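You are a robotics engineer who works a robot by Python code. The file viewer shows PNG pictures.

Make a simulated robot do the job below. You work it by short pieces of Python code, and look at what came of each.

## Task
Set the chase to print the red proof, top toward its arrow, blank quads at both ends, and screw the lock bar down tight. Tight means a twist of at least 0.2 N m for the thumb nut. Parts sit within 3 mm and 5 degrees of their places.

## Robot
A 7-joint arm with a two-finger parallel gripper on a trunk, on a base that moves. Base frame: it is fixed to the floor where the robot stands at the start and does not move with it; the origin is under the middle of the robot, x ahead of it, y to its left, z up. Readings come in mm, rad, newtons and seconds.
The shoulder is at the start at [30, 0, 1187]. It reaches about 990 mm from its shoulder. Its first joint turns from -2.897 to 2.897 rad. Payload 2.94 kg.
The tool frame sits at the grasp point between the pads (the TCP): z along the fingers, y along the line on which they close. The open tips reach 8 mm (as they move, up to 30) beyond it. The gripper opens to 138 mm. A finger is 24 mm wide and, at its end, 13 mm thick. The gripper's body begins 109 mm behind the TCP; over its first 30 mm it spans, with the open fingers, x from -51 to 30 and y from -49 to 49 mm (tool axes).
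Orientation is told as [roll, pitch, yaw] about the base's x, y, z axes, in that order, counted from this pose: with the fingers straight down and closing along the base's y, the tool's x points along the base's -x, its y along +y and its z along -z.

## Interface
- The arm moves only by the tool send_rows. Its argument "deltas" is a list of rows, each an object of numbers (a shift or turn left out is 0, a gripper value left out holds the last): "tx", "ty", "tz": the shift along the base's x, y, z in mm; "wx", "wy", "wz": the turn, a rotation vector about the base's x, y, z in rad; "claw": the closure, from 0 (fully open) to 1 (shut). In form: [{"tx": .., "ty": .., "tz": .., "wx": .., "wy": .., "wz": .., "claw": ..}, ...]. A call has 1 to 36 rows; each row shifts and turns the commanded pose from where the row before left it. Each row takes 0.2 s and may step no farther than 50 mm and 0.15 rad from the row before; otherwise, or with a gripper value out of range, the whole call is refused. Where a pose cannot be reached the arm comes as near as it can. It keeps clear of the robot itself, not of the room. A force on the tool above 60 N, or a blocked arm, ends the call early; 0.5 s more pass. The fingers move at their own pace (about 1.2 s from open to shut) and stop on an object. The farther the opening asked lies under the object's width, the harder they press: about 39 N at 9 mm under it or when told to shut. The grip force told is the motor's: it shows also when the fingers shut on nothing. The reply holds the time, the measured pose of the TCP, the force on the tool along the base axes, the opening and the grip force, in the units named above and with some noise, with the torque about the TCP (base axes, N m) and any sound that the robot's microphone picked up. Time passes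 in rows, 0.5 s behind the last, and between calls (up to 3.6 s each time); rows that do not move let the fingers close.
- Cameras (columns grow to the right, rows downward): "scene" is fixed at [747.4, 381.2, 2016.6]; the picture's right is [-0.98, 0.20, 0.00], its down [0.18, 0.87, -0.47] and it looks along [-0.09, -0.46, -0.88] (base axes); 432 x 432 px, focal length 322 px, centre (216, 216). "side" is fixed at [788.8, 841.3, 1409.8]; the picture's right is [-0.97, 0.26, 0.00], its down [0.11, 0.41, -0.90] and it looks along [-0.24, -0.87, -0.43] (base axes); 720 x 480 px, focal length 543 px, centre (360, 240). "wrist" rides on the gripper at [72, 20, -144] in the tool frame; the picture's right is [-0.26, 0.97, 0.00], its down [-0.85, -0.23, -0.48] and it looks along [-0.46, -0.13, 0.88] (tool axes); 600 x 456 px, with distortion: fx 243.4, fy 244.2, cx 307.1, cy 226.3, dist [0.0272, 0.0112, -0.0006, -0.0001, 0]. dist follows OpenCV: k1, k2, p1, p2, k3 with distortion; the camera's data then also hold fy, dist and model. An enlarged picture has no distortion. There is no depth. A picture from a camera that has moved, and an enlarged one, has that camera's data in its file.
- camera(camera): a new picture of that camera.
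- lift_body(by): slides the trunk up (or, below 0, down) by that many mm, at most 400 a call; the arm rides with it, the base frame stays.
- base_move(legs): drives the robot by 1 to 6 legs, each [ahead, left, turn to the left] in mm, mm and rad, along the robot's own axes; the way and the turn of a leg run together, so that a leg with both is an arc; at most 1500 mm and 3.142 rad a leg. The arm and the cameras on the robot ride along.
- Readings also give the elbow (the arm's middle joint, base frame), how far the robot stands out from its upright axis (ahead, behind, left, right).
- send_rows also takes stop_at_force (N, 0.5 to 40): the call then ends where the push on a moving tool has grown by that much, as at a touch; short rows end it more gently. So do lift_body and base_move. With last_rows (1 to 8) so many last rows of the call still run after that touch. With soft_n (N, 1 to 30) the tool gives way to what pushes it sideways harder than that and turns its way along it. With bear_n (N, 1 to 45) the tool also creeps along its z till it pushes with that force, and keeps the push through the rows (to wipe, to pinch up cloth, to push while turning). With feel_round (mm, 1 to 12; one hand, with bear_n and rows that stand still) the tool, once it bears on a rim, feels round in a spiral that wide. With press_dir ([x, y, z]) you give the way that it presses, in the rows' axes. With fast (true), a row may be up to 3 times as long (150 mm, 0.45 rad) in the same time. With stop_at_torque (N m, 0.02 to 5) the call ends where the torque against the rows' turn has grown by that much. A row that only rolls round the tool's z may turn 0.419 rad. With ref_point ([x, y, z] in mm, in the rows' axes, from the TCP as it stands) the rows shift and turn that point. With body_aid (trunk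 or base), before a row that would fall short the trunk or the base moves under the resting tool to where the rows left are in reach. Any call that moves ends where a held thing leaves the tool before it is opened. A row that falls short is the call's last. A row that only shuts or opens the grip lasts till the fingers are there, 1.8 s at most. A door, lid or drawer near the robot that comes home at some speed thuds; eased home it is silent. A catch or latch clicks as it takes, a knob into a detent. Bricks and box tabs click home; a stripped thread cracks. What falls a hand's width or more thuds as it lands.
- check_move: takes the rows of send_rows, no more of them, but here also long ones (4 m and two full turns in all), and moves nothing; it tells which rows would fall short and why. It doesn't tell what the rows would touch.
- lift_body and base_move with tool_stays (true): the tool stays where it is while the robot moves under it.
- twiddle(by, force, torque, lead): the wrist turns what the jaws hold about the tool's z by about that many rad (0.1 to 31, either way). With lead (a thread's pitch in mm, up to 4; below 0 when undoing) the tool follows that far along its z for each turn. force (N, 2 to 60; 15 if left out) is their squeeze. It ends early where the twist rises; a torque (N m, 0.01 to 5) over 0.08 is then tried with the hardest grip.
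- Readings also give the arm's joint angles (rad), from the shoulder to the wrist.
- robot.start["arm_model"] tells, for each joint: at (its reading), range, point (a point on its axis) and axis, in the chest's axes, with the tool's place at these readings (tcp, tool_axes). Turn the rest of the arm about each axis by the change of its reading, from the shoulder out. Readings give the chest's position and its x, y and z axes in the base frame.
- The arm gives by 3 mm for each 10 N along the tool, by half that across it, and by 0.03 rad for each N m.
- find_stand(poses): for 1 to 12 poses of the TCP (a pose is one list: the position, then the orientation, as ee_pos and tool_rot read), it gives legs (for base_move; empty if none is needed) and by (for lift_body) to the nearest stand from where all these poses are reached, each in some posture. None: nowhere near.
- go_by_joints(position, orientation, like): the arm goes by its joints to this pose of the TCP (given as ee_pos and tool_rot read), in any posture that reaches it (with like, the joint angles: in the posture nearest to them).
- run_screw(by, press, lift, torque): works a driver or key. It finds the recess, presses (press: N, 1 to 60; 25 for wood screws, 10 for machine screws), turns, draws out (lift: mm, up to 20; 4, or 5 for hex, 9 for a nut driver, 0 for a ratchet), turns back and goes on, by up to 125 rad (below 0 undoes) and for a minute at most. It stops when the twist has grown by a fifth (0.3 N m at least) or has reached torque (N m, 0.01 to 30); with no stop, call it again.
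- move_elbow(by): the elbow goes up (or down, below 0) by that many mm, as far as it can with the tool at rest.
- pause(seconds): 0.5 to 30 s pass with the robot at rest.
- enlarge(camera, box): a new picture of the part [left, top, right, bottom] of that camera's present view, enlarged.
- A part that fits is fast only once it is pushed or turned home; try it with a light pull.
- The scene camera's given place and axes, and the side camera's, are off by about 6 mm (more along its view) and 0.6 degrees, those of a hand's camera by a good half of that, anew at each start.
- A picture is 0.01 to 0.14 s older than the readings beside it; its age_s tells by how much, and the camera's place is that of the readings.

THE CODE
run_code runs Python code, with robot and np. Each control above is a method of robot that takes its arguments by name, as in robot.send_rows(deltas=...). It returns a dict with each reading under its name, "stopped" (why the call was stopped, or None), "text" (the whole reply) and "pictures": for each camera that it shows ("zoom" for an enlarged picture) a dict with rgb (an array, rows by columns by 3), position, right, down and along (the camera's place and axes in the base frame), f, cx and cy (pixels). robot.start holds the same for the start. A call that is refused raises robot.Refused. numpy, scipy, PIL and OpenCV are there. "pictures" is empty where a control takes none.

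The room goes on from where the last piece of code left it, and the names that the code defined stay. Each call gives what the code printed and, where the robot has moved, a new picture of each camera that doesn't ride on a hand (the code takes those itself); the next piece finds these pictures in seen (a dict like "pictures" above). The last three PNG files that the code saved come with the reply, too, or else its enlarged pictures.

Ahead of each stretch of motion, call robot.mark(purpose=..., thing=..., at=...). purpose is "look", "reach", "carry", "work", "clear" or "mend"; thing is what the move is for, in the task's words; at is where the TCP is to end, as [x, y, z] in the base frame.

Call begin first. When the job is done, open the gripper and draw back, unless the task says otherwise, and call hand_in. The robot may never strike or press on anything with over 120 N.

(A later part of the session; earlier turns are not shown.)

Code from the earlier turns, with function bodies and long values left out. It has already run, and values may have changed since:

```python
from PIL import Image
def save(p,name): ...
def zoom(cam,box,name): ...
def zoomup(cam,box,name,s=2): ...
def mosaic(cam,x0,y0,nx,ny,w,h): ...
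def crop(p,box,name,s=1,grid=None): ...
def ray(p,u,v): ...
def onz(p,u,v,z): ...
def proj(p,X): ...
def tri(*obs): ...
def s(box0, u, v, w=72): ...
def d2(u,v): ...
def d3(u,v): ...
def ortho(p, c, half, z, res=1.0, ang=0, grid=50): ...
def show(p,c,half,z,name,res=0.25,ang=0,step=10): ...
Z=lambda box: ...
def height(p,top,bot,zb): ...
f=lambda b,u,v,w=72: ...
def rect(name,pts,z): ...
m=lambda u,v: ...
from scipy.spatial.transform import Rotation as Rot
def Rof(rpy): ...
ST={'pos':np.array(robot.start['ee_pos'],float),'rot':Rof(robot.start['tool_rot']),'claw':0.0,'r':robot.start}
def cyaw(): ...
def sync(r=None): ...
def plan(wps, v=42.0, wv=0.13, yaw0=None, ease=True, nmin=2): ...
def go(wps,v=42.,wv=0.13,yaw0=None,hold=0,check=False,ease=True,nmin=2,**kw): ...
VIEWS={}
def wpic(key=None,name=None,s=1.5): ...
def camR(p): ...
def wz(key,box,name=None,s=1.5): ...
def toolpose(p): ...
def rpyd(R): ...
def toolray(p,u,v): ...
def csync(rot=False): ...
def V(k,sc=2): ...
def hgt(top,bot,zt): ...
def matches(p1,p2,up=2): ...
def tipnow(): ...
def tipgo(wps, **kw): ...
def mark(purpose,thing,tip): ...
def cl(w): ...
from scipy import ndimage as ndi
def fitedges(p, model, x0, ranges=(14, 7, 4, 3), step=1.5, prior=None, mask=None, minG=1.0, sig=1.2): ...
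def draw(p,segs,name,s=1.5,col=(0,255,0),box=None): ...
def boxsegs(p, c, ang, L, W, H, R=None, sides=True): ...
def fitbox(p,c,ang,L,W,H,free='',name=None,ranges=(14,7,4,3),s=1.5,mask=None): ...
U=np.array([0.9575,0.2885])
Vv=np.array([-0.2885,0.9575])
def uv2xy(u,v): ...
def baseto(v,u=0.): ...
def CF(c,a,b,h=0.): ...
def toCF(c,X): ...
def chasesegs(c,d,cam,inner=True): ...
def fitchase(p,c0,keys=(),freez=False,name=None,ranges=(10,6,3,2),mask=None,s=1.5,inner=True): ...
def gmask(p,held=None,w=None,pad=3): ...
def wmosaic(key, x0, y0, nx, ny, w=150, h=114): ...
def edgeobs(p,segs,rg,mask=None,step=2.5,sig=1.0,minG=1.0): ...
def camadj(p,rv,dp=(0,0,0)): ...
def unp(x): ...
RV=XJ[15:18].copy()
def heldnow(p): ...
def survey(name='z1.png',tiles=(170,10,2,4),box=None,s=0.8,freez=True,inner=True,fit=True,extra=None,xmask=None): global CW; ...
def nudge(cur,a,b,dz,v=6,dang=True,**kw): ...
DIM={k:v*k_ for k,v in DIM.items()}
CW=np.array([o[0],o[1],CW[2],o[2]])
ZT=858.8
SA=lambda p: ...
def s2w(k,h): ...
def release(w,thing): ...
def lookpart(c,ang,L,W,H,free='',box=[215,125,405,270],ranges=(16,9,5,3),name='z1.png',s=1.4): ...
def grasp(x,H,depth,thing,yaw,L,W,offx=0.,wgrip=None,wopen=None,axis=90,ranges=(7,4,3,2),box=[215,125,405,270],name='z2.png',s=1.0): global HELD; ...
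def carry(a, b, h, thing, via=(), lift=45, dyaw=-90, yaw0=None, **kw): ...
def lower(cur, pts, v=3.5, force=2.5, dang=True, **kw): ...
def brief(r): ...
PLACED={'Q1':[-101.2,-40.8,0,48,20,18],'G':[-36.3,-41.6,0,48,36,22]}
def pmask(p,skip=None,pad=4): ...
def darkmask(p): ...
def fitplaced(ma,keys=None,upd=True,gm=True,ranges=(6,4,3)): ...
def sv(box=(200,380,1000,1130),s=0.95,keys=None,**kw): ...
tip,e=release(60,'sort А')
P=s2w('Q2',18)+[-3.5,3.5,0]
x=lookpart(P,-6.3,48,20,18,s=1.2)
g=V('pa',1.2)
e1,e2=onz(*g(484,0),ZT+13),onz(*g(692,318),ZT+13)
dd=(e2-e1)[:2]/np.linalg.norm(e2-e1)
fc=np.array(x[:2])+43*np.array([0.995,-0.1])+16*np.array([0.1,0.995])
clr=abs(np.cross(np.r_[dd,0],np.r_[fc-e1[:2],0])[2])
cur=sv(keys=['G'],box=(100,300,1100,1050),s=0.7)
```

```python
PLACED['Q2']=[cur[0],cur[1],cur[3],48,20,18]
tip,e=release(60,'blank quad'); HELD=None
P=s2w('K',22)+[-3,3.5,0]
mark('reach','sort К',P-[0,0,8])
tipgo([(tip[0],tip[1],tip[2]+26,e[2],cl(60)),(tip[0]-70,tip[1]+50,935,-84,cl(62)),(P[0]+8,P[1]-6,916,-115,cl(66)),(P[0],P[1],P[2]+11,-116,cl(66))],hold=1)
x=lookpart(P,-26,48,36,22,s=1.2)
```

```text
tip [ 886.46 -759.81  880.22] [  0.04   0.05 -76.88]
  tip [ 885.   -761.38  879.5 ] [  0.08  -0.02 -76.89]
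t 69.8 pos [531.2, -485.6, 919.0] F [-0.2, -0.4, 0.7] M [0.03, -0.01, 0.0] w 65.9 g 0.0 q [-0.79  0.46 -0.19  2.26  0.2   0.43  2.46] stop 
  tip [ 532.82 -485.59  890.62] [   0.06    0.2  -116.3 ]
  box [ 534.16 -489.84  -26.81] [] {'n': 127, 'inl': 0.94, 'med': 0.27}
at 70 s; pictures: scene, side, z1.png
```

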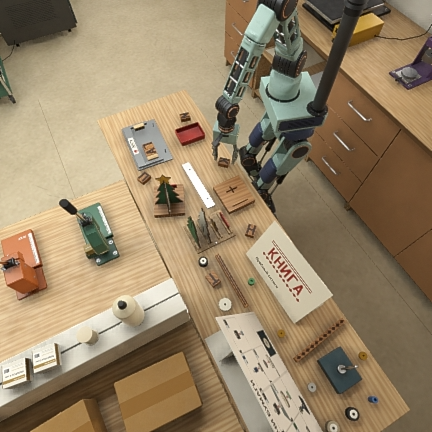

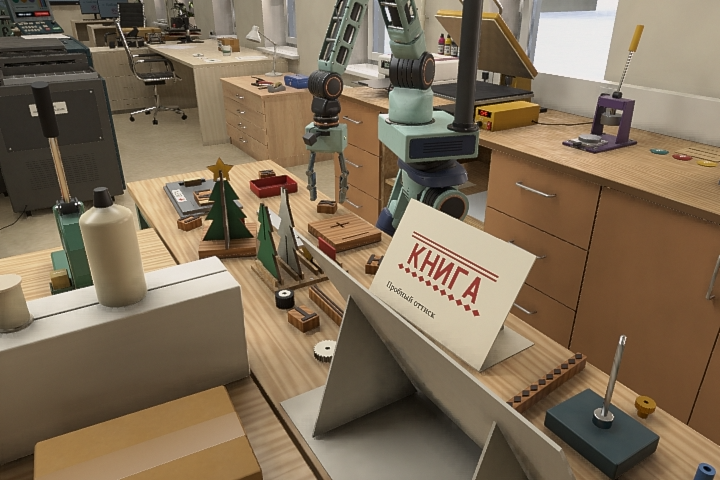

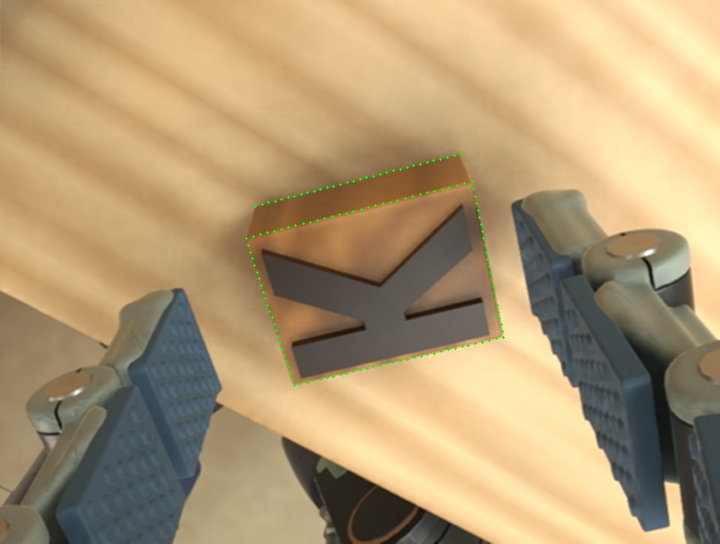

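```python
ok=grasp(x,22,8.5,'sort К',x[2]-90,48,36,wgrip=39,name=None)
if ok and 46<ST['r']['width']<50:
    carry(70,-41.4,23,'sort К',via=[(720,-625,950,-92)])
    cur=sv(keys=['G','Q2'],box=(100,0,1100,1130),s=0.75)
```

```text
tip [ 532.82 -485.59  890.62] [   0.06    0.2  -116.3 ]
  tip [ 532.82 -485.59  890.62] [   0.06    0.2  -116.3 ]
t 71.3 pos [533.6, -490.5, 901.4] F [0.5, 0.5, -0.4] M [0.02, 0.0, -0.03] w 65.9 g 0.0 q [-0.75  0.51 -0.17  2.27  0.23  0.38  2.42] stop 
  tip [ 535.79 -490.04  872.97] [   0.08    0.24 -116.63]
t 72.1 pos [533.4, -490.4, 901.4] F [-0.3, -0.4, -0.1] M [0.02, 0.0, -0.04] w 48.1 g 31.2 q [-0.75  0.51 -0.17  2.26  0.23  0.39  2.42] stop 
    ['mean force: [-0.01, 0.36, 0.06]']
  box [ 534.07 -489.51  -26.53  882.18] ['z'] {'n': 128, 'inl': 0.95, 'med': 0.25}
  HELD [ 0.12  1.65 20.9 ] table z seen 860.1754305606971
  tip [ 534.38 -489.79  873.68] [  -0.32    0.01 -116.65]
  tip [ 534.38 -489.79  873.68] [  -0.32    0.01 -116.65]
t 75.3 pos [878.9, -735.5, 932.9] F [0.0, -0.2, -1.1] M [-0.01, 0.0, -0.03] w 48.1 g 31.3 q [ 0.    1.02 -0.12  1.06  0.12  1.06  1.22] stop 
  tip [ 877.99 -735.24  904.87] [ -0.11  -0.03 -76.62]
  chase [ 902.45 -654.77   12.01  871.94] {} {'n': 125, 'inl': 0.53, 'med': 1.12}
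  box [ 877.59 -735.55   13.4 ] [] {'n': 124, 'inl': 0.94, 'med': 0.46}
  held in chase a,b,h,ang [ 73.84 -41.13  18.73   1.39]
    G [-36.73 -41.54  -0.19] {'n': 28, 'inl': 0.46, 'med': 1.26}
    Q2 [101.92 -39.75   1.73] {'n': 35, 'inl': 1.0, 'med': 0.05}
at 75 s; pictures: scene, side, z1.png
```

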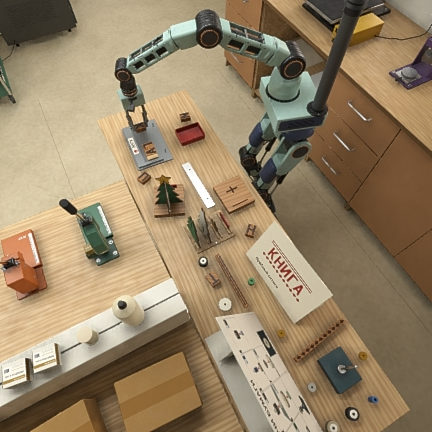

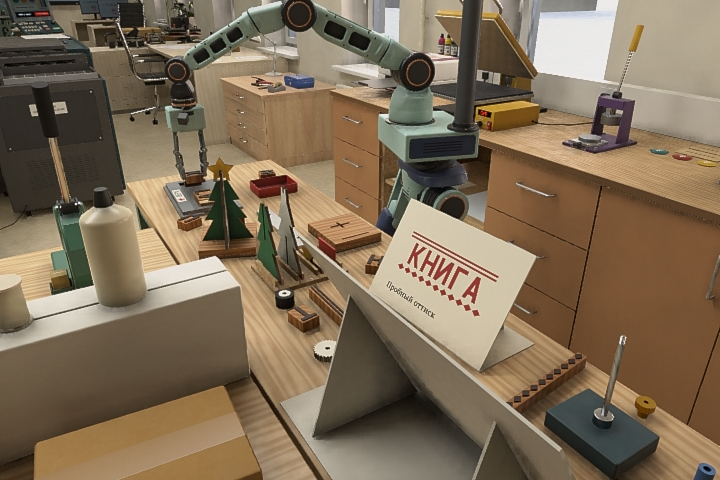

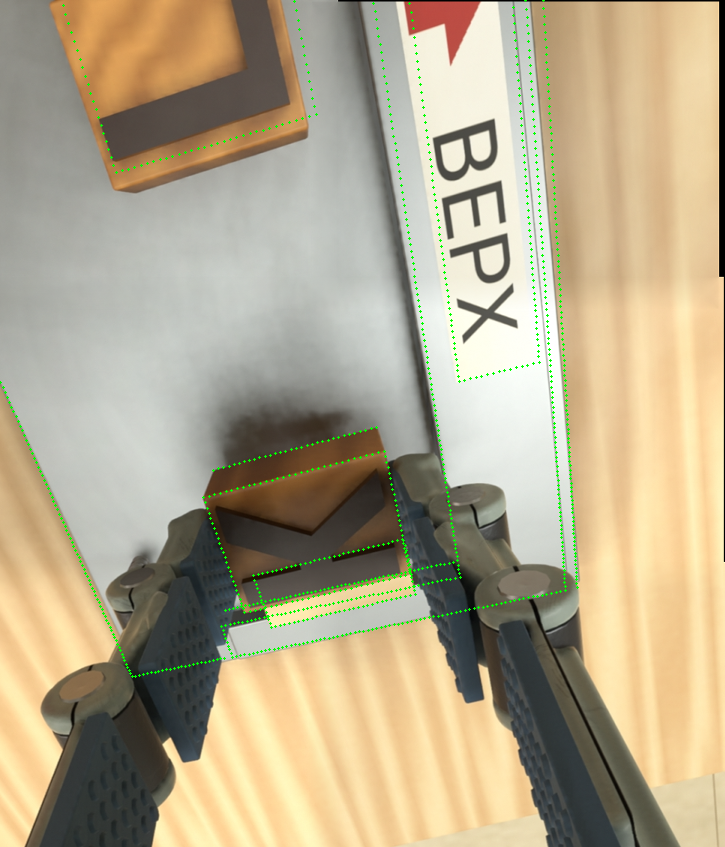

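```python
CNOM=np.array([903.,-656.,13.35,869.7])
def robustchase(ma,mk,inner=True,span=4.5):
    I=ndi.gaussian_filter(ma['rgb'].astype(np.float32),(1.5,1.5,0))
    gx=np.gradient(I,axis=1);gy=np.gradient(I,axis=0)
    sg=chasesegs(CNOM,DIM,toCF(CNOM,ma['position']),inner); X=[];N=[]
    for A,B in sg:
        n=max(2,int(np.linalg.norm(B-A)/2)); d=proj(ma,B)-proj(ma,A); d/=np.linalg.norm(d)
        X.append(A+((np.arange(n)+.5)/n)[:,None]*(B-A)); N.append(np.tile([-d[1],d[0]],(n,1)))
    X=np.vstack(X);N=np.vstack(N);H,W=mk.shape; best=[]
    for da in (-0.4,0,0.4):
      Xr=(X-[*CNOM[:2],0])@Rot.from_euler('z',np.radians(da)).as_matrix().T+[*CNOM[:2],0]
      for dz in (-2.4,-1.2,0,1.2,2.4):
        for dx in np.arange(-span,span+.1,0.5):
            for dy in np.arange(-span,span+.1,0.5):
                uv=proj(ma,Xr+[dx,dy,dz]).astype(int); ok=(uv[:,0]>0)&(uv[:,0]<W)&(uv[:,1]>0)&(uv[:,1]<H); uv=uv[ok]; n=N[ok]; ok=~mk[uv[:,1],uv[:,0]]; uv=uv[ok]; n=n[ok]
                gq=np.linalg.norm(gx[uv[:,1],uv[:,0]]*n[:,:1]+gy[uv[:,1],uv[:,0]]*n[:,1:],axis=1)
                best.append((np.sqrt(np.minimum(gq,14)).mean(),dx,dy,da,dz))
    b=max(best); return CNOM+np.array(b[1:])
def survey(name='z1.png',tiles=(170,10,2,3),box=None,s=0.8,inner=True,fit=True,extra=None,xmask=None,span=4.5):
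    global CW
    m=wmosaic('m',*tiles); ma=camadj(m,RV)
    mk=gmask(m,HELD)|m['void']; CW=CNOM.copy()
    if xmask is not None: mk=mk|xmask(ma)
    CW=robustchase(ma,mk,inner,span)
    CW,_=fitchase(ma,CW,[],freez=True,ranges=(4,3,3),mask=mk,inner=inner)
    sg=chasesegs(CW,DIM,toCF(CW,ma['position']),inner); out=None
    if HELD:
        c,a=heldnow(m)
        if fit:
            xx=fitbox(ma,c,a,HELD['L'],HELD['W'],HELD['H'],ranges=(4,3,2)); c=np.array([xx[0],xx[1],c[2]]); a=xx[2]
        sg=sg+boxsegs(ma,c,a,HELD['L'],HELD['W'],HELD['H'])[0]
        out=np.r_[toCF(CW,c)-[0,0,HELD['H']],(a-CW[2]+45)%90-45]; print('  held in chase a,b,h,ang',out)
    if extra: sg=sg+extra(ma)
    if name: draw(ma,sg,name,s,box=box)
    VIEWS['ma']=ma
    return out
cur=sv(keys=['G','Q2'],box=(100,0,1100,1130),s=0.75); print(PLACED)
```

```text
chase [ 900.95 -655.75   13.36  869.49] {} {'n': 284, 'inl': 0.96, 'med': 0.25}
  box [ 877.63 -735.53   13.41] [] {'n': 123, 'inl': 0.94, 'med': 0.49}
  held in chase a,b,h,ang [ 72.24 -41.13  21.18   0.05]
    G [-35.93 -41.96   0.03] {'n': 62, 'inl': 0.81, 'med': 0.22}
    Q2 [101.78 -41.16   0.31] {'n': 32, 'inl': 1.0, 'med': 0.03}
{'Q1': [np.float64(-101.63950769939937), np.float64(-39.953659493685585), np.float64(0.05747022917322192), 48, 20, 18], 'G': [np.float64(-35.92926988327142), np.float64(-41.96447309206148), np.float64(0.030265824570112124), 48, 36, 22], 'A': [np.float64(-73.61991296115339), np.float64(-41.55018780230591), np.float64(-0.20744043273701607), 48, 36, 22], 'Q2': [np.float64(101.6541452468981), np.float64(-40.98889612001095), np.float64(0.4414015419000066), 48, 20, 18]}
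at 75 s; pictures: z1.png
```

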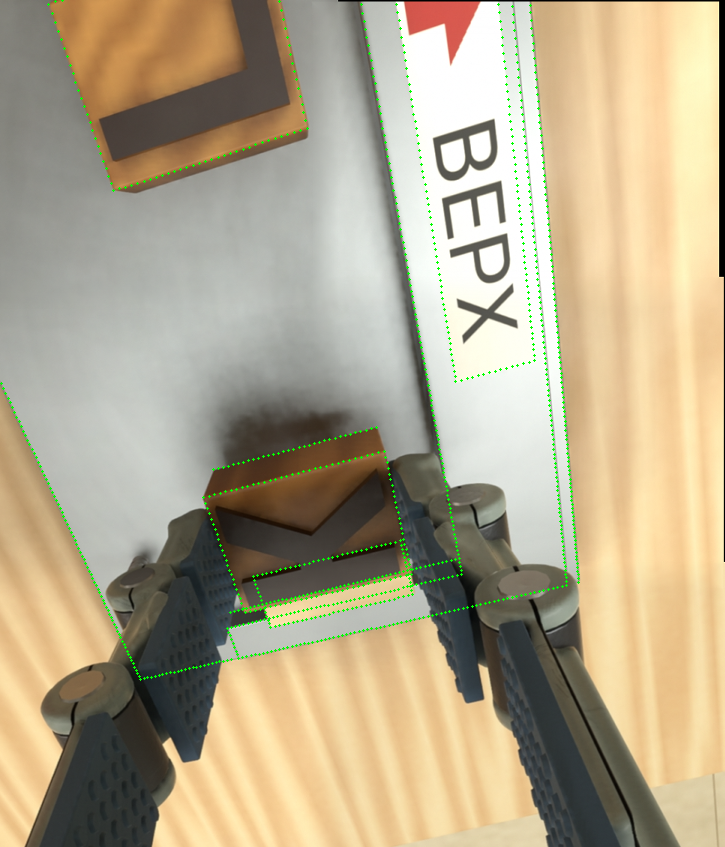

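```python
r=lower(cur,[(72.0,-41.4,16),(72.3,-41.4,7),(73.6,-41.4,1.5),(73.7,-41.4,-2.5)],v=3.5,force=4)
cur=sv(keys=['Q2'],box=(100,400,1100,1050),s=0.75)
```

```text
t 77.9 pos [879.2, -735.6, 911.5] F [-0.4, -0.6, 0.7] M [-0.01, 0.02, -0.04] w 48.1 g 31.4 q [ 0.    1.06 -0.12  1.06  0.12  1.03  1.21] stop stopped in row 9: the force on the tool changed by as much as was aske
  chase [ 902.54 -656.25   13.39  868.41] {} {'n': 278, 'inl': 0.97, 'med': 0.25}
  box [ 879.62 -735.74   13.19] [] {'n': 112, 'inl': 0.88, 'med': 0.63}
  held in chase a,b,h,ang [ 72.01 -40.71  -0.97  -0.2 ]
    Q2 [101.63 -40.4    0.31] {'n': 41, 'inl': 0.93, 'med': 0.08}
at 78 s; pictures: scene, side, z1.png
```

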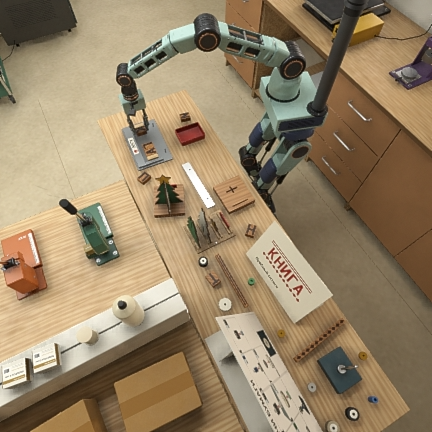

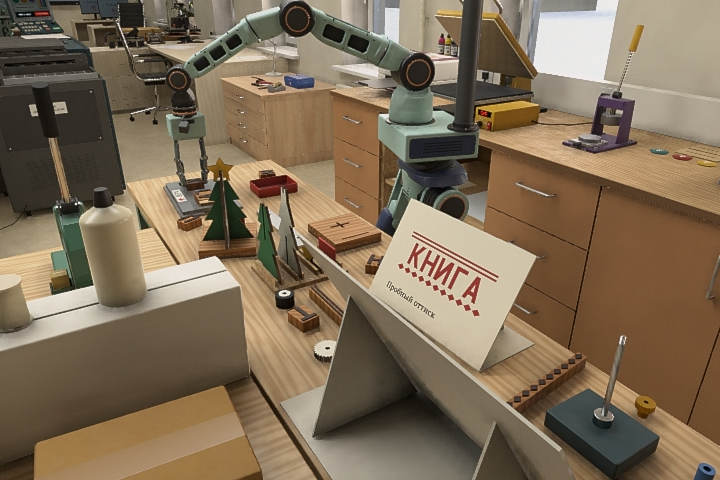

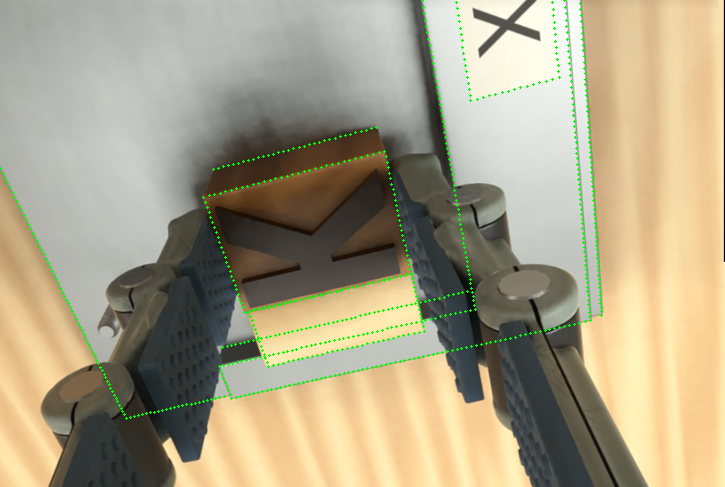

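```python
PLACED['K']=[71.7,cur[1],cur[3],48,36,22]
tip,e=release(60,'sort К'); HELD=None
P=s2w('H',22)+[-3,4,0]
mark('reach','sort Н',P-[0,0,8])
path=[(tip[0],tip[1],tip[2]+24,e[2],cl(60)),(tip[0]-60,tip[1]+50,938,-50,cl(62)),(610,-450,945,75,cl(64)),(515,-230,935,146,cl(66)),(P[0]+2,P[1]-8,912,149.6,cl(66)),(P[0],P[1],P[2]+11,149.6,cl(66))]
tipgo(path,check=True)
tipgo(path,wv=0.145)
x=lookpart(P,239.6,48,36,22,s=1.2)
zoomup('side',[330,140,450,300],'z2.png',1)
```

```text
tip [ 880.02 -735.5   881.63] [ -0.04  -0.1  -76.64]
  tip [ 879.99 -735.5   881.53] [ -0.05  -0.09 -76.64]
36 every row is in reach
  tip [ 879.99 -735.5   881.53] [ -0.05  -0.09 -76.64]
t 85.5 pos [498.6, -137.3, 922.6] F [-0.1, -0.1, -0.3] M [-0.02, -0.03, 0.0] w 65.8 g 0.1 q [-0.74  1.07  0.72  1.24 -0.72  1.08 -1.09] stop 
  tip [ 497.   -139.25  893.39] [  0.08  -0.01 149.76]
  box [ 496.9  -139.8   240.62] [] {'n': 109, 'inl': 0.94, 'med': 0.46}
at 85 s; pictures: scene, side, z1.png, z2.png
```

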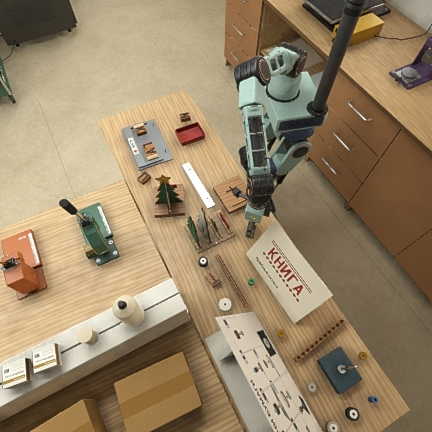

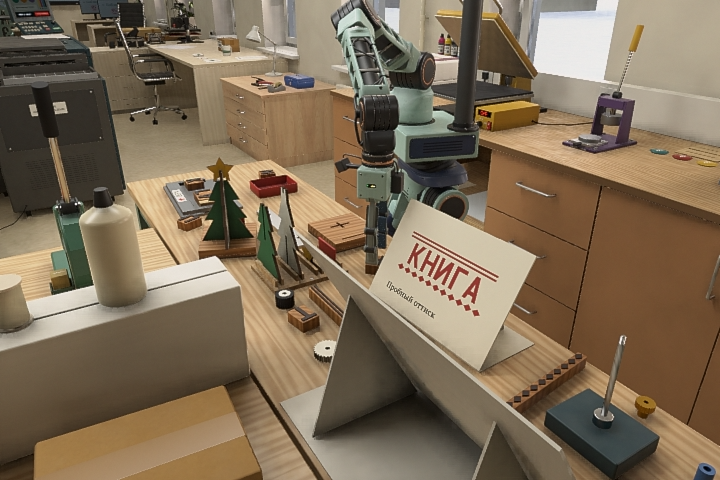

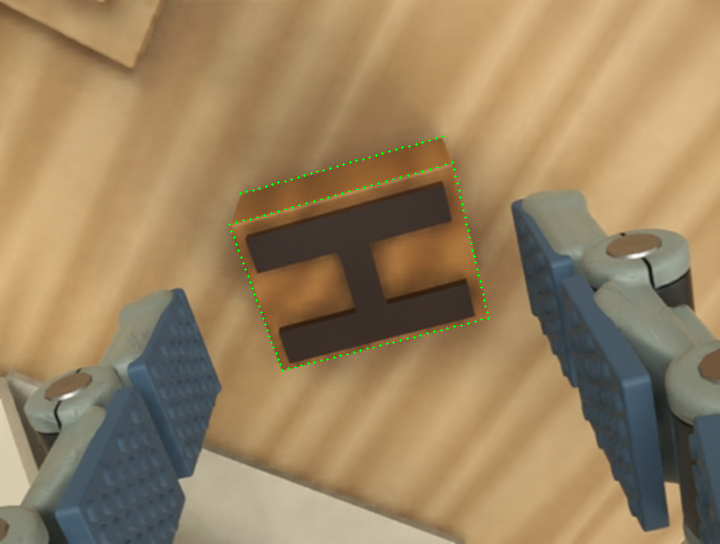

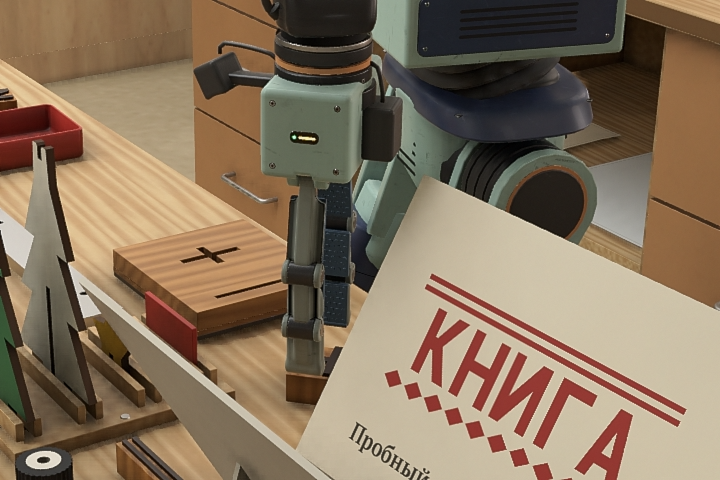

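```python
im=ortho(VIEWS['pa'],x[:2],(24,30),ZT+24,0.1,np.radians(x[2])); gI=im.astype(float)
dark=(gI[...,0]-gI[...,2])<35
for col in (120,240,360):
    idx=np.where(dark[62:538,col-8:col+8].mean(1)>0.5)[0]+62; print(col,(300-idx.min())/10,(300-idx.max())/10)
    if col==240: mid=(600-idx.min()-idx.max())/20
    else: full=(600-idx.min()-idx.max())/20
print('crossbar offset',mid-full)
if abs(mid-full)<0.4:
    ok=grasp(x,22,8.5,'sort Н',x[2]-90,48,36,wgrip=39,name=None)
    if ok and 46<ST['r']['width']<50:
        CW=CNOM.copy()
        carry(30,-41.4,28,'sort Н',via=[(530,-260,950,143),(640,-470,960,122),(820,-650,950,105)],dyaw=90)
        cur=sv(keys=['G','K','Q2'],box=(100,0,1100,1130),s=0.75)
else: Image.fromarray(im).save('z1.png')
```

```text
120 21.0 -21.3
240 3.0 -3.4
360 21.0 -21.2
crossbar offset -0.1
  tip [ 497.   -139.25  893.39] [  0.08  -0.01 149.76]
  tip [ 497.   -139.25  893.39] [  0.08  -0.01 149.76]
t 86.9 pos [497.7, -137.8, 901.5] F [0.4, -0.4, -0.6] M [0.01, -0.04, 0.01] w 65.8 g 0.0 q [-0.75  1.1   0.7   1.24 -0.73  1.05 -1.09] stop 
  tip [ 495.58 -139.88  871.86] [  0.09  -0.07 150.17]
t 87.9 pos [497.6, -137.8, 901.6] F [-0.1, 0.0, 1.0] M [0.0, 0.03, 0.02] w 48.1 g 34.3 q [-0.75  1.1   0.7   1.24 -0.73  1.05 -1.09] stop 
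    ['mean force: [0.08, -0.05, 0.03]']
  box [ 496.4  -139.75  240.21  879.78] ['z'] {'n': 104, 'inl': 0.96, 'med': 0.4}
  HELD [ 0.6   1.55 20.34] table z seen 857.7780140230692
  tip [ 495.6  -139.94  871.94] [  0.1   -0.05 150.16]
  tip [ 495.6  -139.94  871.94] [  0.1   -0.05 150.16]
t 92.3 pos [871.4, -692.1, 938.8] F [0.8, -0.8, -0.1] M [0.01, 0.03, 0.0] w 48.1 g 33.8 q [ 0.27  1.05  0.56  1.12 -0.54  1.1  -1.52] stop 
  tip [ 870.13 -692.7   908.88] [ -0.31   0.17 103.7 ]
  chase [ 900.12 -656.6    13.53  869.22] {} {'n': 503, 'inl': 0.79, 'med': 0.49}
  box [ 870.69 -693.31 -166.02] [] {'n': 130, 'inl': 0.95, 'med': 0.3}
  held in chase a,b,h,ang [ 28.81 -37.2   26.02   0.45]
    G [-35.83 -41.43  -0.01] {'n': 82, 'inl': 0.96, 'med': 0.26}
    K [ 71.82 -41.07  -0.  ] {'n': 100, 'inl': 0.79, 'med': 0.62}
    Q2 [102.24 -40.79  -0.1 ] {'n': 54, 'inl': 0.74, 'med': 0.16}
at 92 s; pictures: scene, side, z1.png
```

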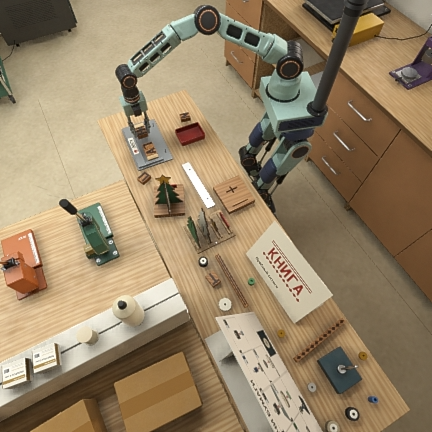

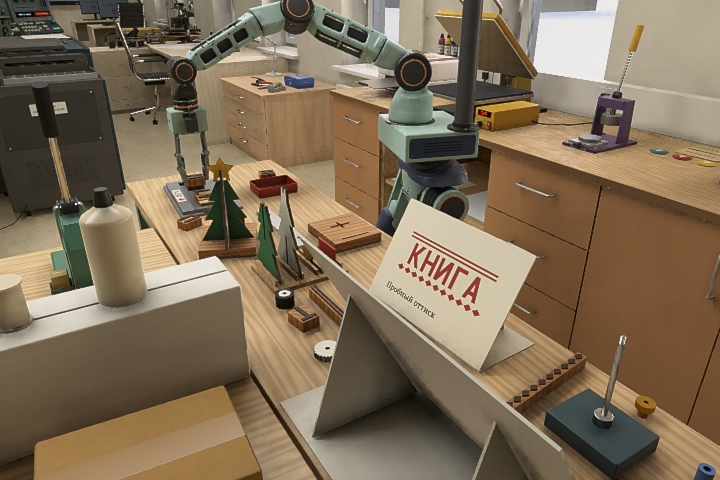

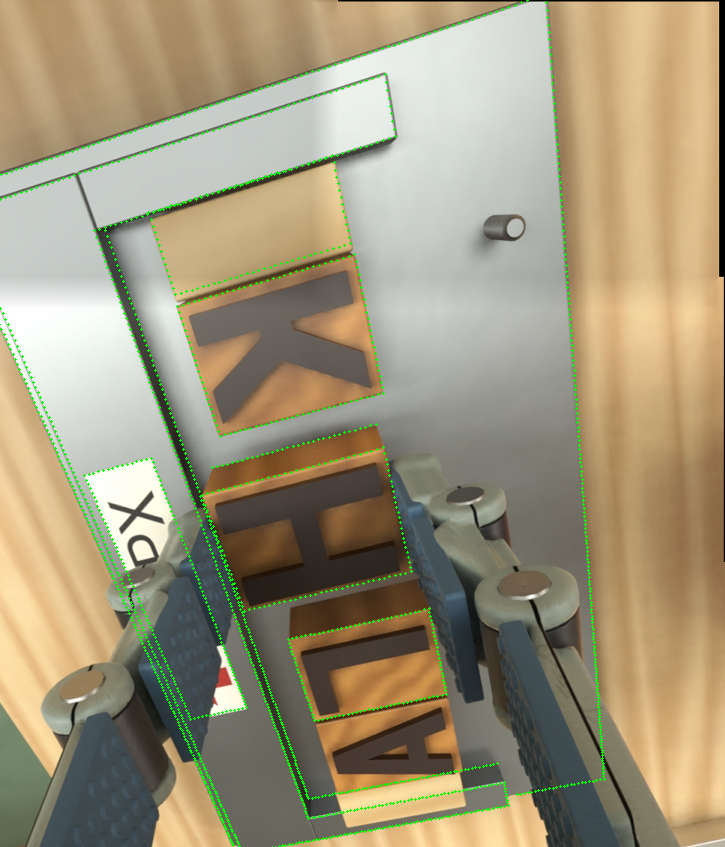

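```python
cur[3]=0.3
r=lower(cur,[(31.5,-41.2,16),(33,-41.4,4),(37.5,-41.4,1.6),(37.6,-41.4,-2.5)],v=4,force=4)
cur=sv(keys=['G','K','Q2'],box=(100,100,1100,1130),s=0.75)
```

```text
t 94.6 pos [869.8, -700.7, 912.0] F [-0.1, 2.5, 0.5] M [0.04, 0.0, 0.02] w 48.1 g 34.5 q [ 0.28  1.09  0.54  1.13 -0.55  1.06 -1.52] stop 
  chase [ 898.17 -655.9    13.45  870.1 ] {} {'n': 403, 'inl': 0.79, 'med': 0.54}
  box [ 866.5  -702.03 -166.78] [] {'n': 106, 'inl': 0.92, 'med': 0.27}
  held in chase a,b,h,ang [ 37.5  -41.52   0.29  -0.23]
    G [-35.93 -41.61  -0.1 ] {'n': 100, 'inl': 1.0, 'med': 0.51}
    K [ 71.07 -40.63  -0.27] {'n': 65, 'inl': 0.75, 'med': 0.25}
    Q2 [102.58 -40.77  -0.12] {'n': 69, 'inl': 0.55, 'med': 0.26}
at 95 s; pictures: scene, side, z1.png
```

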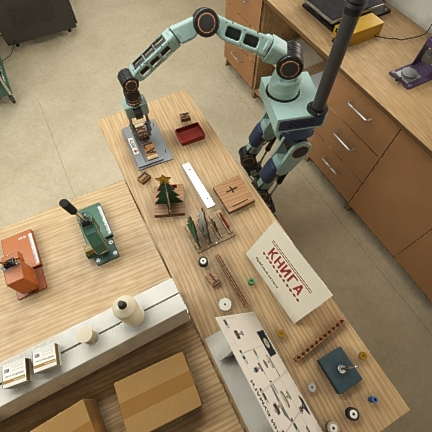

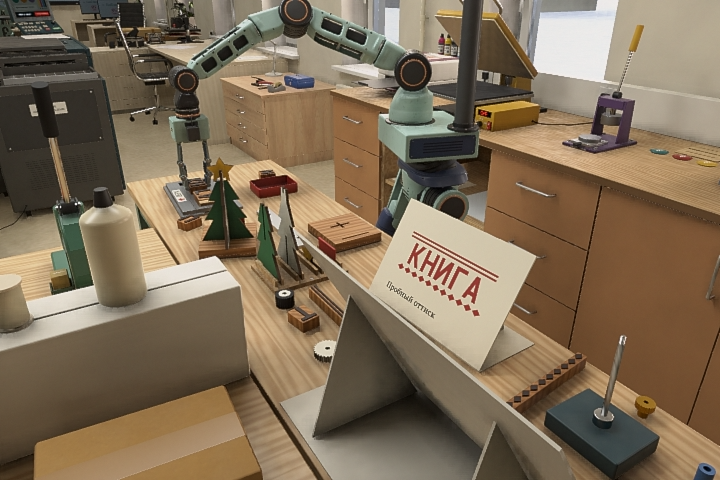

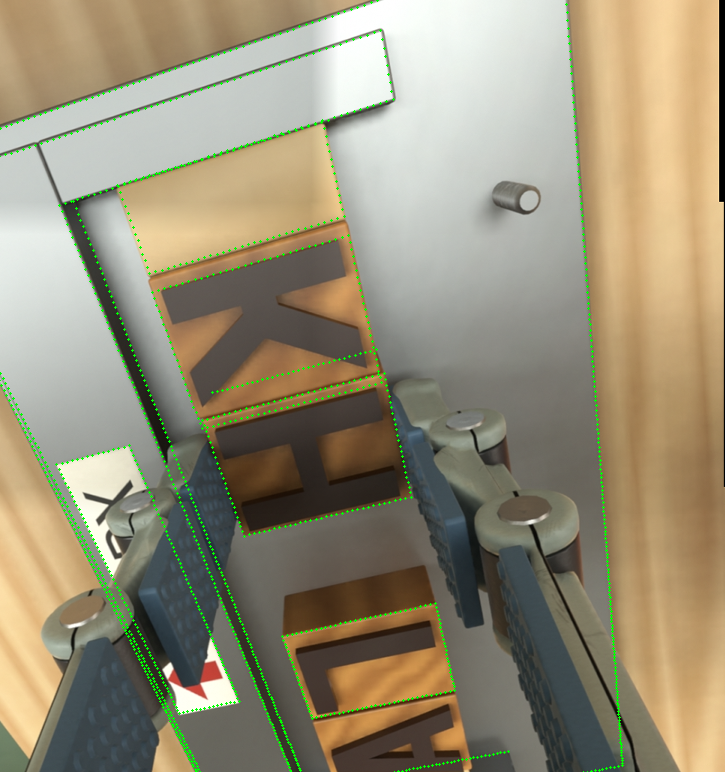

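```python
PLACED['H']=[37.6,-41.5,0,48,36,22]; PLACED['K'][:3]=[73.7,-41.0,0]; PLACED['Q2'][:3]=[101.8,-40.8,0]
tip,e=release(60,'sort Н'); HELD=None
P=s2w('R2',22)+[-3,6,0]; print(P,P[:2]@U,P[:2]@Vv)
mark('reach','double rule',P-[0,0,8])
bv=np.array(ST['r']['robot x, y, heading'][:2]); dB=uv2xy(0,-420)-bv
Q=P[:2]-dB
tipgo([(tip[0],tip[1],tip[2]+26,e[2],cl(60)),(tip[0]-62,tip[1]+90,1035,105,cl(45)),(*Q,1085,107.5,cl(28))])
baseto(-420)
tipnow()
q=wz('r1',[150,10,480,260]); qa=camadj(q,RV)
x=fitbox(qa,P,107.5,221,16,22,name='z1.png',ranges=(8,5,3,2),mask=gmask(q),s=1.5)
```

```text
tip [ 865.98 -701.45  884.03] [ -0.16   0.02 103.06]
[613.61  41.57 880.8 ] 599.5292979614903 -137.22275791799208
  tip [ 868.2  -704.17  882.38] [ -0.18   0.06 103.13]
t 99.1 pos [694.6, -250.6, 1116.3] F [-0.8, -0.7, 0.0] M [0.02, 0.0, 0.0] w 29.1 g 0.1 q [-0.5   0.9   0.65  0.88 -0.5   1.48 -0.89] stop 
  tip [ 692.53 -251.57 1088.37] [ -0.07   0.12 107.6 ]
t 102.5 pos [617.6, 43.1, 1114.9] F [0.5, -0.4, 1.3] M [0.02, -0.04, -0.01] w 29.1 g 0.1 q [-0.5   0.9   0.65  0.88 -0.5   1.48 -0.89] stop 
  base u,v 6.491000000000015 -418.682
  tip [ 616.13   42.55 1087.3 ] [ -0.15   0.04 107.42]
  box [613.34  43.18 109.49] [] {'n': 162, 'inl': 0.78, 'med': 0.74}
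at 102 s; pictures: scene, side, z1.png
```

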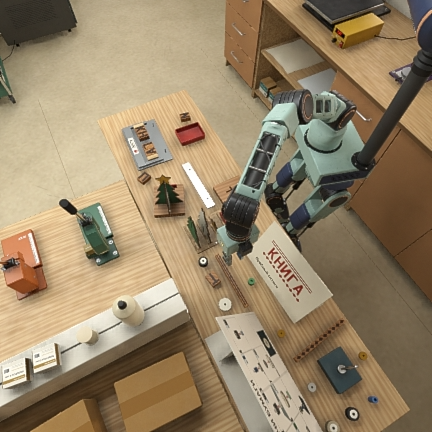

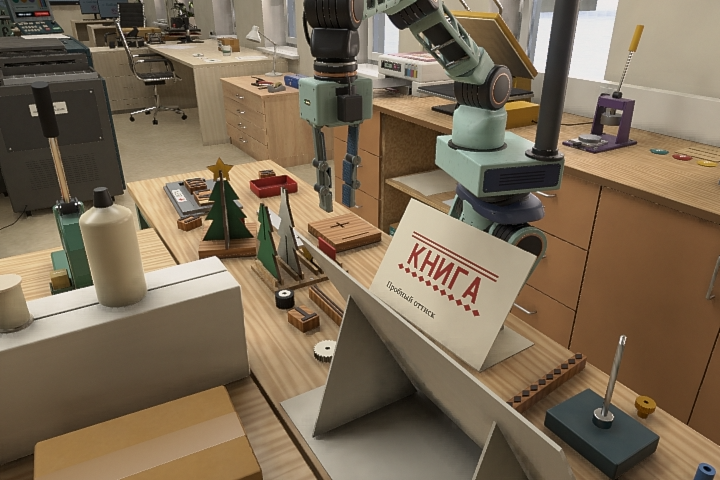

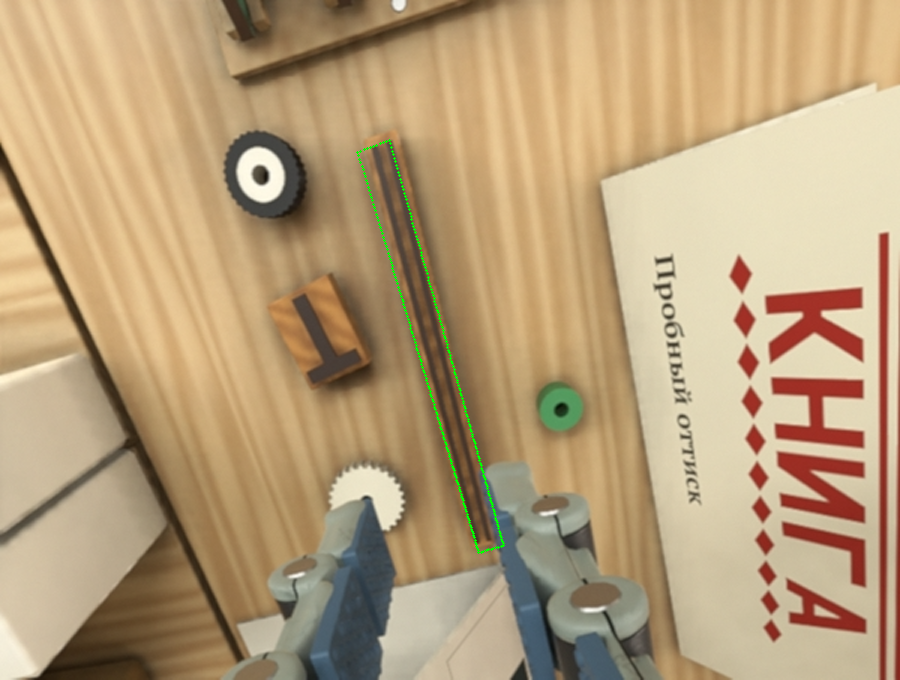

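```python
e1=onz(qa,381/1.5,136/1.5,ZT+22); e2=onz(qa,490/1.5,549/1.5,ZT+22); c=(e1+e2)/2; print(c,np.linalg.norm(e1-e2),np.degrees(np.arctan2(*(e2-e1)[1::-1])))
tipgo([(c[0],c[1],ZT+22+12,107.6,cl(28))],v=36,hold=1)
m=wmosaic('m',235,0,1,3); ma=camadj(m,RV); VIEWS['r2']=ma
Image.fromarray(m['rgb']).save('z1.png')
```

```text
[612.    40.97 880.8 ] 223.46910779229046 108.11612763865736
  tip [ 616.13   42.55 1087.3 ] [ -0.15   0.04 107.42]
t 104.4 pos [612.0, 41.1, 921.7] F [-0.1, -0.1, -1.5] M [0.0, 0.02, -0.01] w 29.1 g 0.1 q [-0.48  1.07  0.56  1.14 -0.56  1.07 -0.81] stop 
  tip [611.39  40.63 892.85] [ -0.15   0.08 107.48]
at 104 s; pictures: scene, side, z1.png
```

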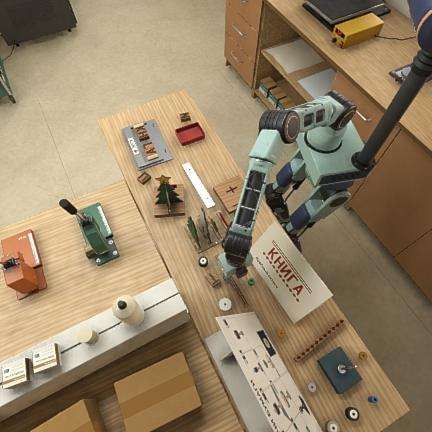

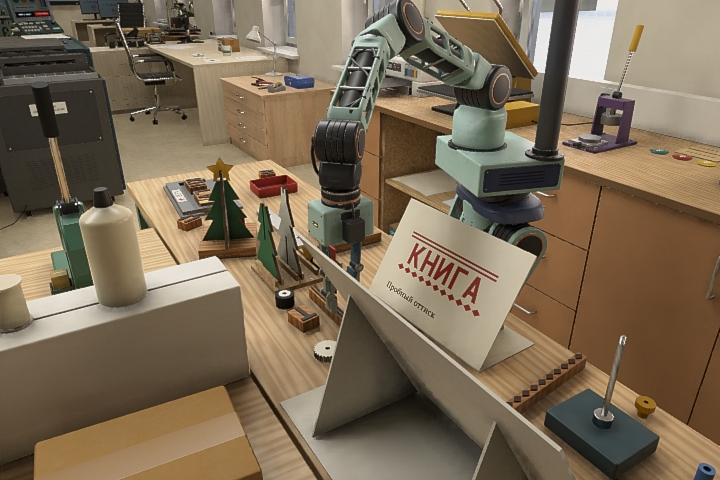

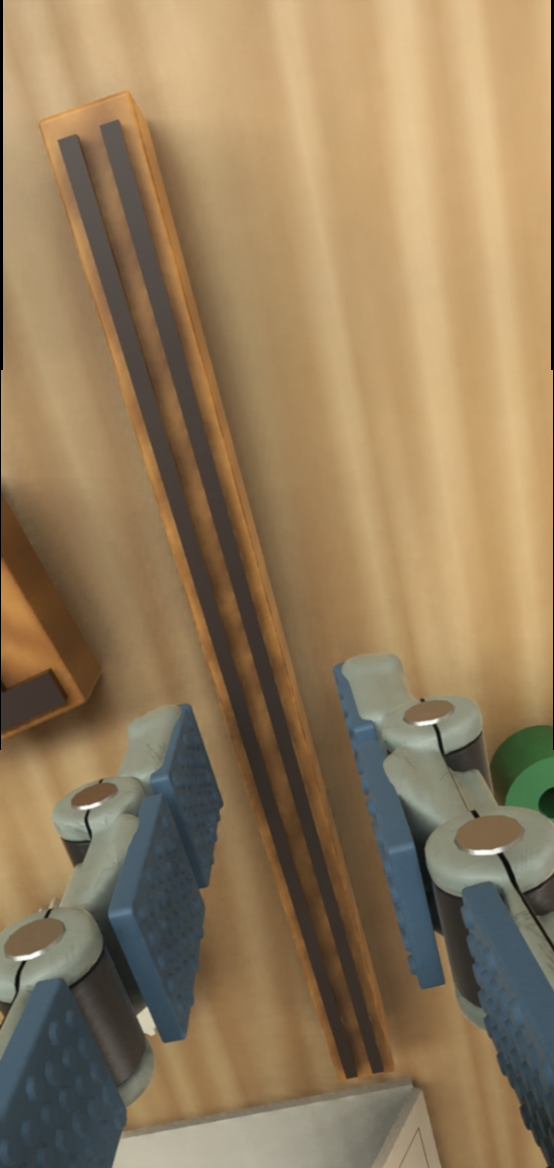

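```python
g=V('r2',1)
rect('R2',[g(39,123),g(128,91),g(394,1071),g(337,1081)],ZT+22)
cc=rect('relief',[g(58,141),g(119,120),g(384,1071),g(346,1078)],ZT+24.5)
print(onz(*g(78,135),ZT+24.5)-onz(*g(58,141),ZT+24.5))
Tc=onz(*g(87,705),ZT+22); print('T corner',Tc,(Tc[:2]-cc)@[np.cos(np.radians(17.8)),np.sin(np.radians(17.8))])
```

```text
R2 c [615.2   40.87] sides [ 15.58 221.26  16.   220.77] ang [-162.05  107.54   16.19  -72.57]
relief c [614.95  41.11] sides [ 10.6  214.42  10.53 214.3 ] ang [-162.51  107.54   16.83  -72.44]
[-3.33 -0.93  0.  ]
T corner [653.23  40.21 880.8 ] 36.166958301633386
at 104 s; pictures: none, as the robot has not moved
```

```python
def gripat(t,z,yaw,thing,wgrip,zmid=None):
    mark('reach',thing,[*t,z]); c0=ST['claw']
    r=tipgo([(*t,zmid or z+12,yaw,c0),(*t,z,yaw,c0)],v=7,stop_at_force=4)
    if r['stopped']: return False
    r=robot.send_rows(deltas=[dict(claw=cl(wgrip))]); ST['claw']=cl(wgrip); brief(r); tipnow(); return True
ok=gripat([615.1,41.0],ZT+22-7.5,107.55,'double rule',7)
m=wmosaic('m',235,0,1,3); ma=camadj(m,RV); VIEWS['r3']=ma; VIEWS['r3raw']=m
Image.fromarray(m['rgb']).save('z1.png')
```

```text
tip [611.39  40.63 892.85] [ -0.15   0.08 107.48]
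t 105.8 pos [618.7, 41.5, 901.4] F [0.2, 0.0, -0.5] M [-0.01, 0.0, 0.01] w 29.1 g 0.1 q [-0.49  1.11  0.55  1.11 -0.57  1.06 -0.82] stop 
  tip [617.4   41.46 873.11] [ -0.17   0.11 107.38]
t 106.6 pos [618.9, 41.4, 901.5] F [0.0, -0.6, 0.5] M [0.0, 0.03, 0.0] w 15.9 g 32.7 q [-0.49  1.11  0.55  1.11 -0.57  1.06 -0.82] stop 
    ['mean force: [0.1, -0.03, -0.11]']
  tip [617.61  41.29 873.12] [ -0.21   0.11 107.38]
at 107 s; pictures: scene, side, z1.png
```

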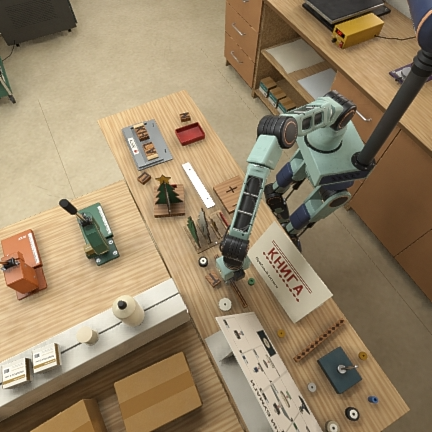

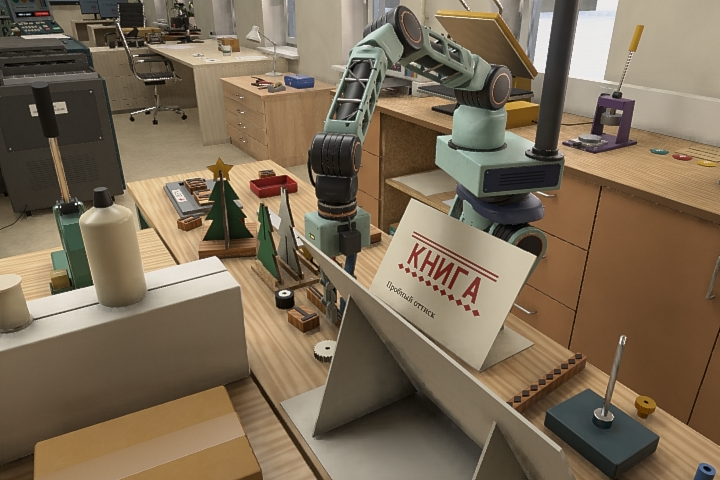

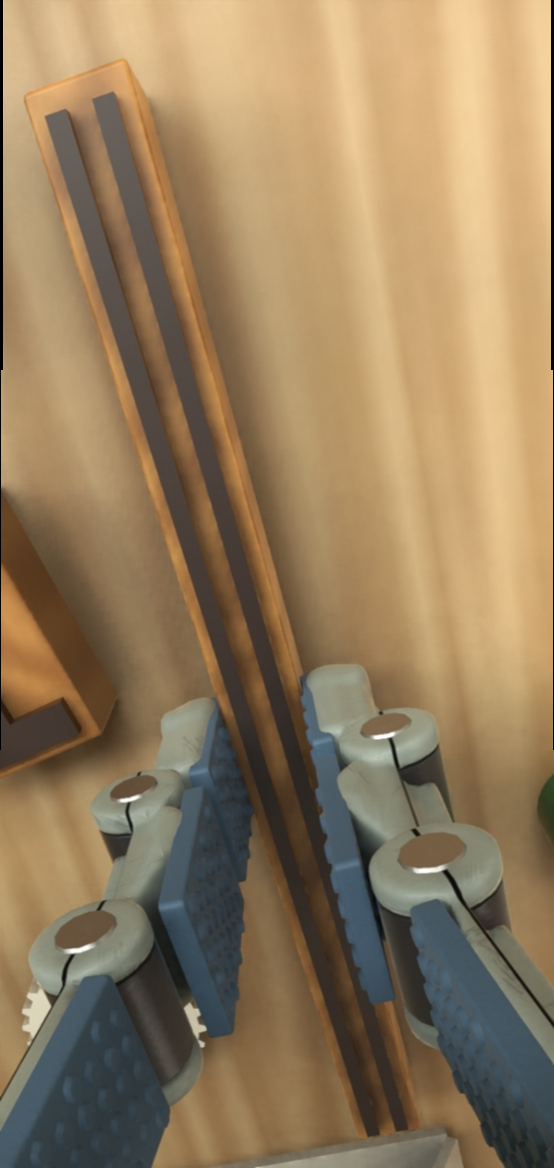

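```python
g=V('r3',1)
pts=[g(24,95),g(126,57),g(417,1129),g(359,1140)]
c=rect('R2',pts,ZT+22); Pp=np.array([onz(*q_,ZT+22) for q_ in pts]); ax=(Pp[2]+Pp[3]-Pp[0]-Pp[1])/2
T,R=toolpose(VIEWS['r3raw'])
HELD=dict(c=R.T@(np.array([*c,ZT+22])-T),R=R.T@Rot.from_euler('z',np.arctan2(ax[1],ax[0])).as_matrix(),L=float(np.linalg.norm(ax)),W=16,H=22); print(HELD['c'],HELD['L'])
CW=CNOM.copy(); Pt=CF(CW,0,-8.4,14)
mark('carry','double rule',Pt)
tip,e,T,R=tipnow()
bv=np.array(ST['r']['robot x, y, heading'][:2]); dB=uv2xy(0,-690)-bv
Q=uv2xy(600,-850)-dB
tipgo([(tip[0],tip[1],1030,107.4,cl(7)),(tip[0]+8,tip[1]-30,1088,107,cl(7)),(*Q,1092,104,cl(7))])
baseto(-690)
tipgo([(*(Pt+[-10,3,110]),103.4,cl(7)),(*(Pt+[0,0,34]),103.4,cl(7))],v=36,hold=1)
cur=sv(keys=['G','H','K','Q2'],box=(0,0,1000,1250),s=0.9,tiles=(170,0,2,4),span=8,fit=False)
```

```text
R2 c [618.18  41.75] sides [ 15.81 222.41  15.21 222.34] ang [-161.86  107.65   17.91  -72.2 ]
[-0.25  1.39 21.02] 222.37532162607852
  tip [617.61  41.29 873.12] [ -0.21   0.11 107.38]
  tip [617.61  41.29 873.12] [ -0.21   0.11 107.38]
t 110.5 pos [746.8, -375.1, 1120.0] F [-0.3, -0.8, -0.2] M [0.0, 0.0, 0.02] w 15.9 g 32.6 q [ 0.3   0.72  0.62  1.19 -0.41  1.34 -1.54] stop 
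  tip [ 745.44 -376.07 1091.4 ] [ -0.23   0.21 104.54]
t 113.2 pos [820.1, -641.5, 1118.7] F [0.6, -0.4, -0.5] M [0.02, 0.03, 0.01] w 15.9 g 32.5 q [ 0.3   0.72  0.62  1.19 -0.41  1.34 -1.54] stop 
  base u,v -4.114349999999967 -692.36405
  tip [ 817.37 -641.25 1091.08] [ -0.32   0.09 104.32]
t 115.2 pos [896.9, -657.1, 945.3] F [-0.1, 0.2, -0.7] M [-0.01, -0.01, 0.01] w 15.9 g 32.5 q [ 0.19  1.14  0.52  0.89 -0.5   1.21 -1.58] stop 
  tip [ 893.1  -657.52  915.21] [ -0.13   0.1  103.27]
  chase [ 898.27 -656.69   13.42  868.14] {} {'n': 303, 'inl': 0.86, 'med': 0.28}
  held in chase a,b,h,ang [-0.66 -4.52 32.75  0.19]
    G [-36.01 -42.    -0.2 ] {'n': 43, 'inl': 1.0, 'med': 0.26}
    H [ 37.24 -41.76  -0.02] {'n': 100, 'inl': 0.8, 'med': 0.24}
    K [ 74.23 -41.06  -0.13] {'n': 100, 'inl': 0.5, 'med': 0.89}
    Q2 [102.42 -41.42   0.07] {'n': 71, 'inl': 0.83, 'med': 0.51}
at 115 s; pictures: scene, side, z1.png
```

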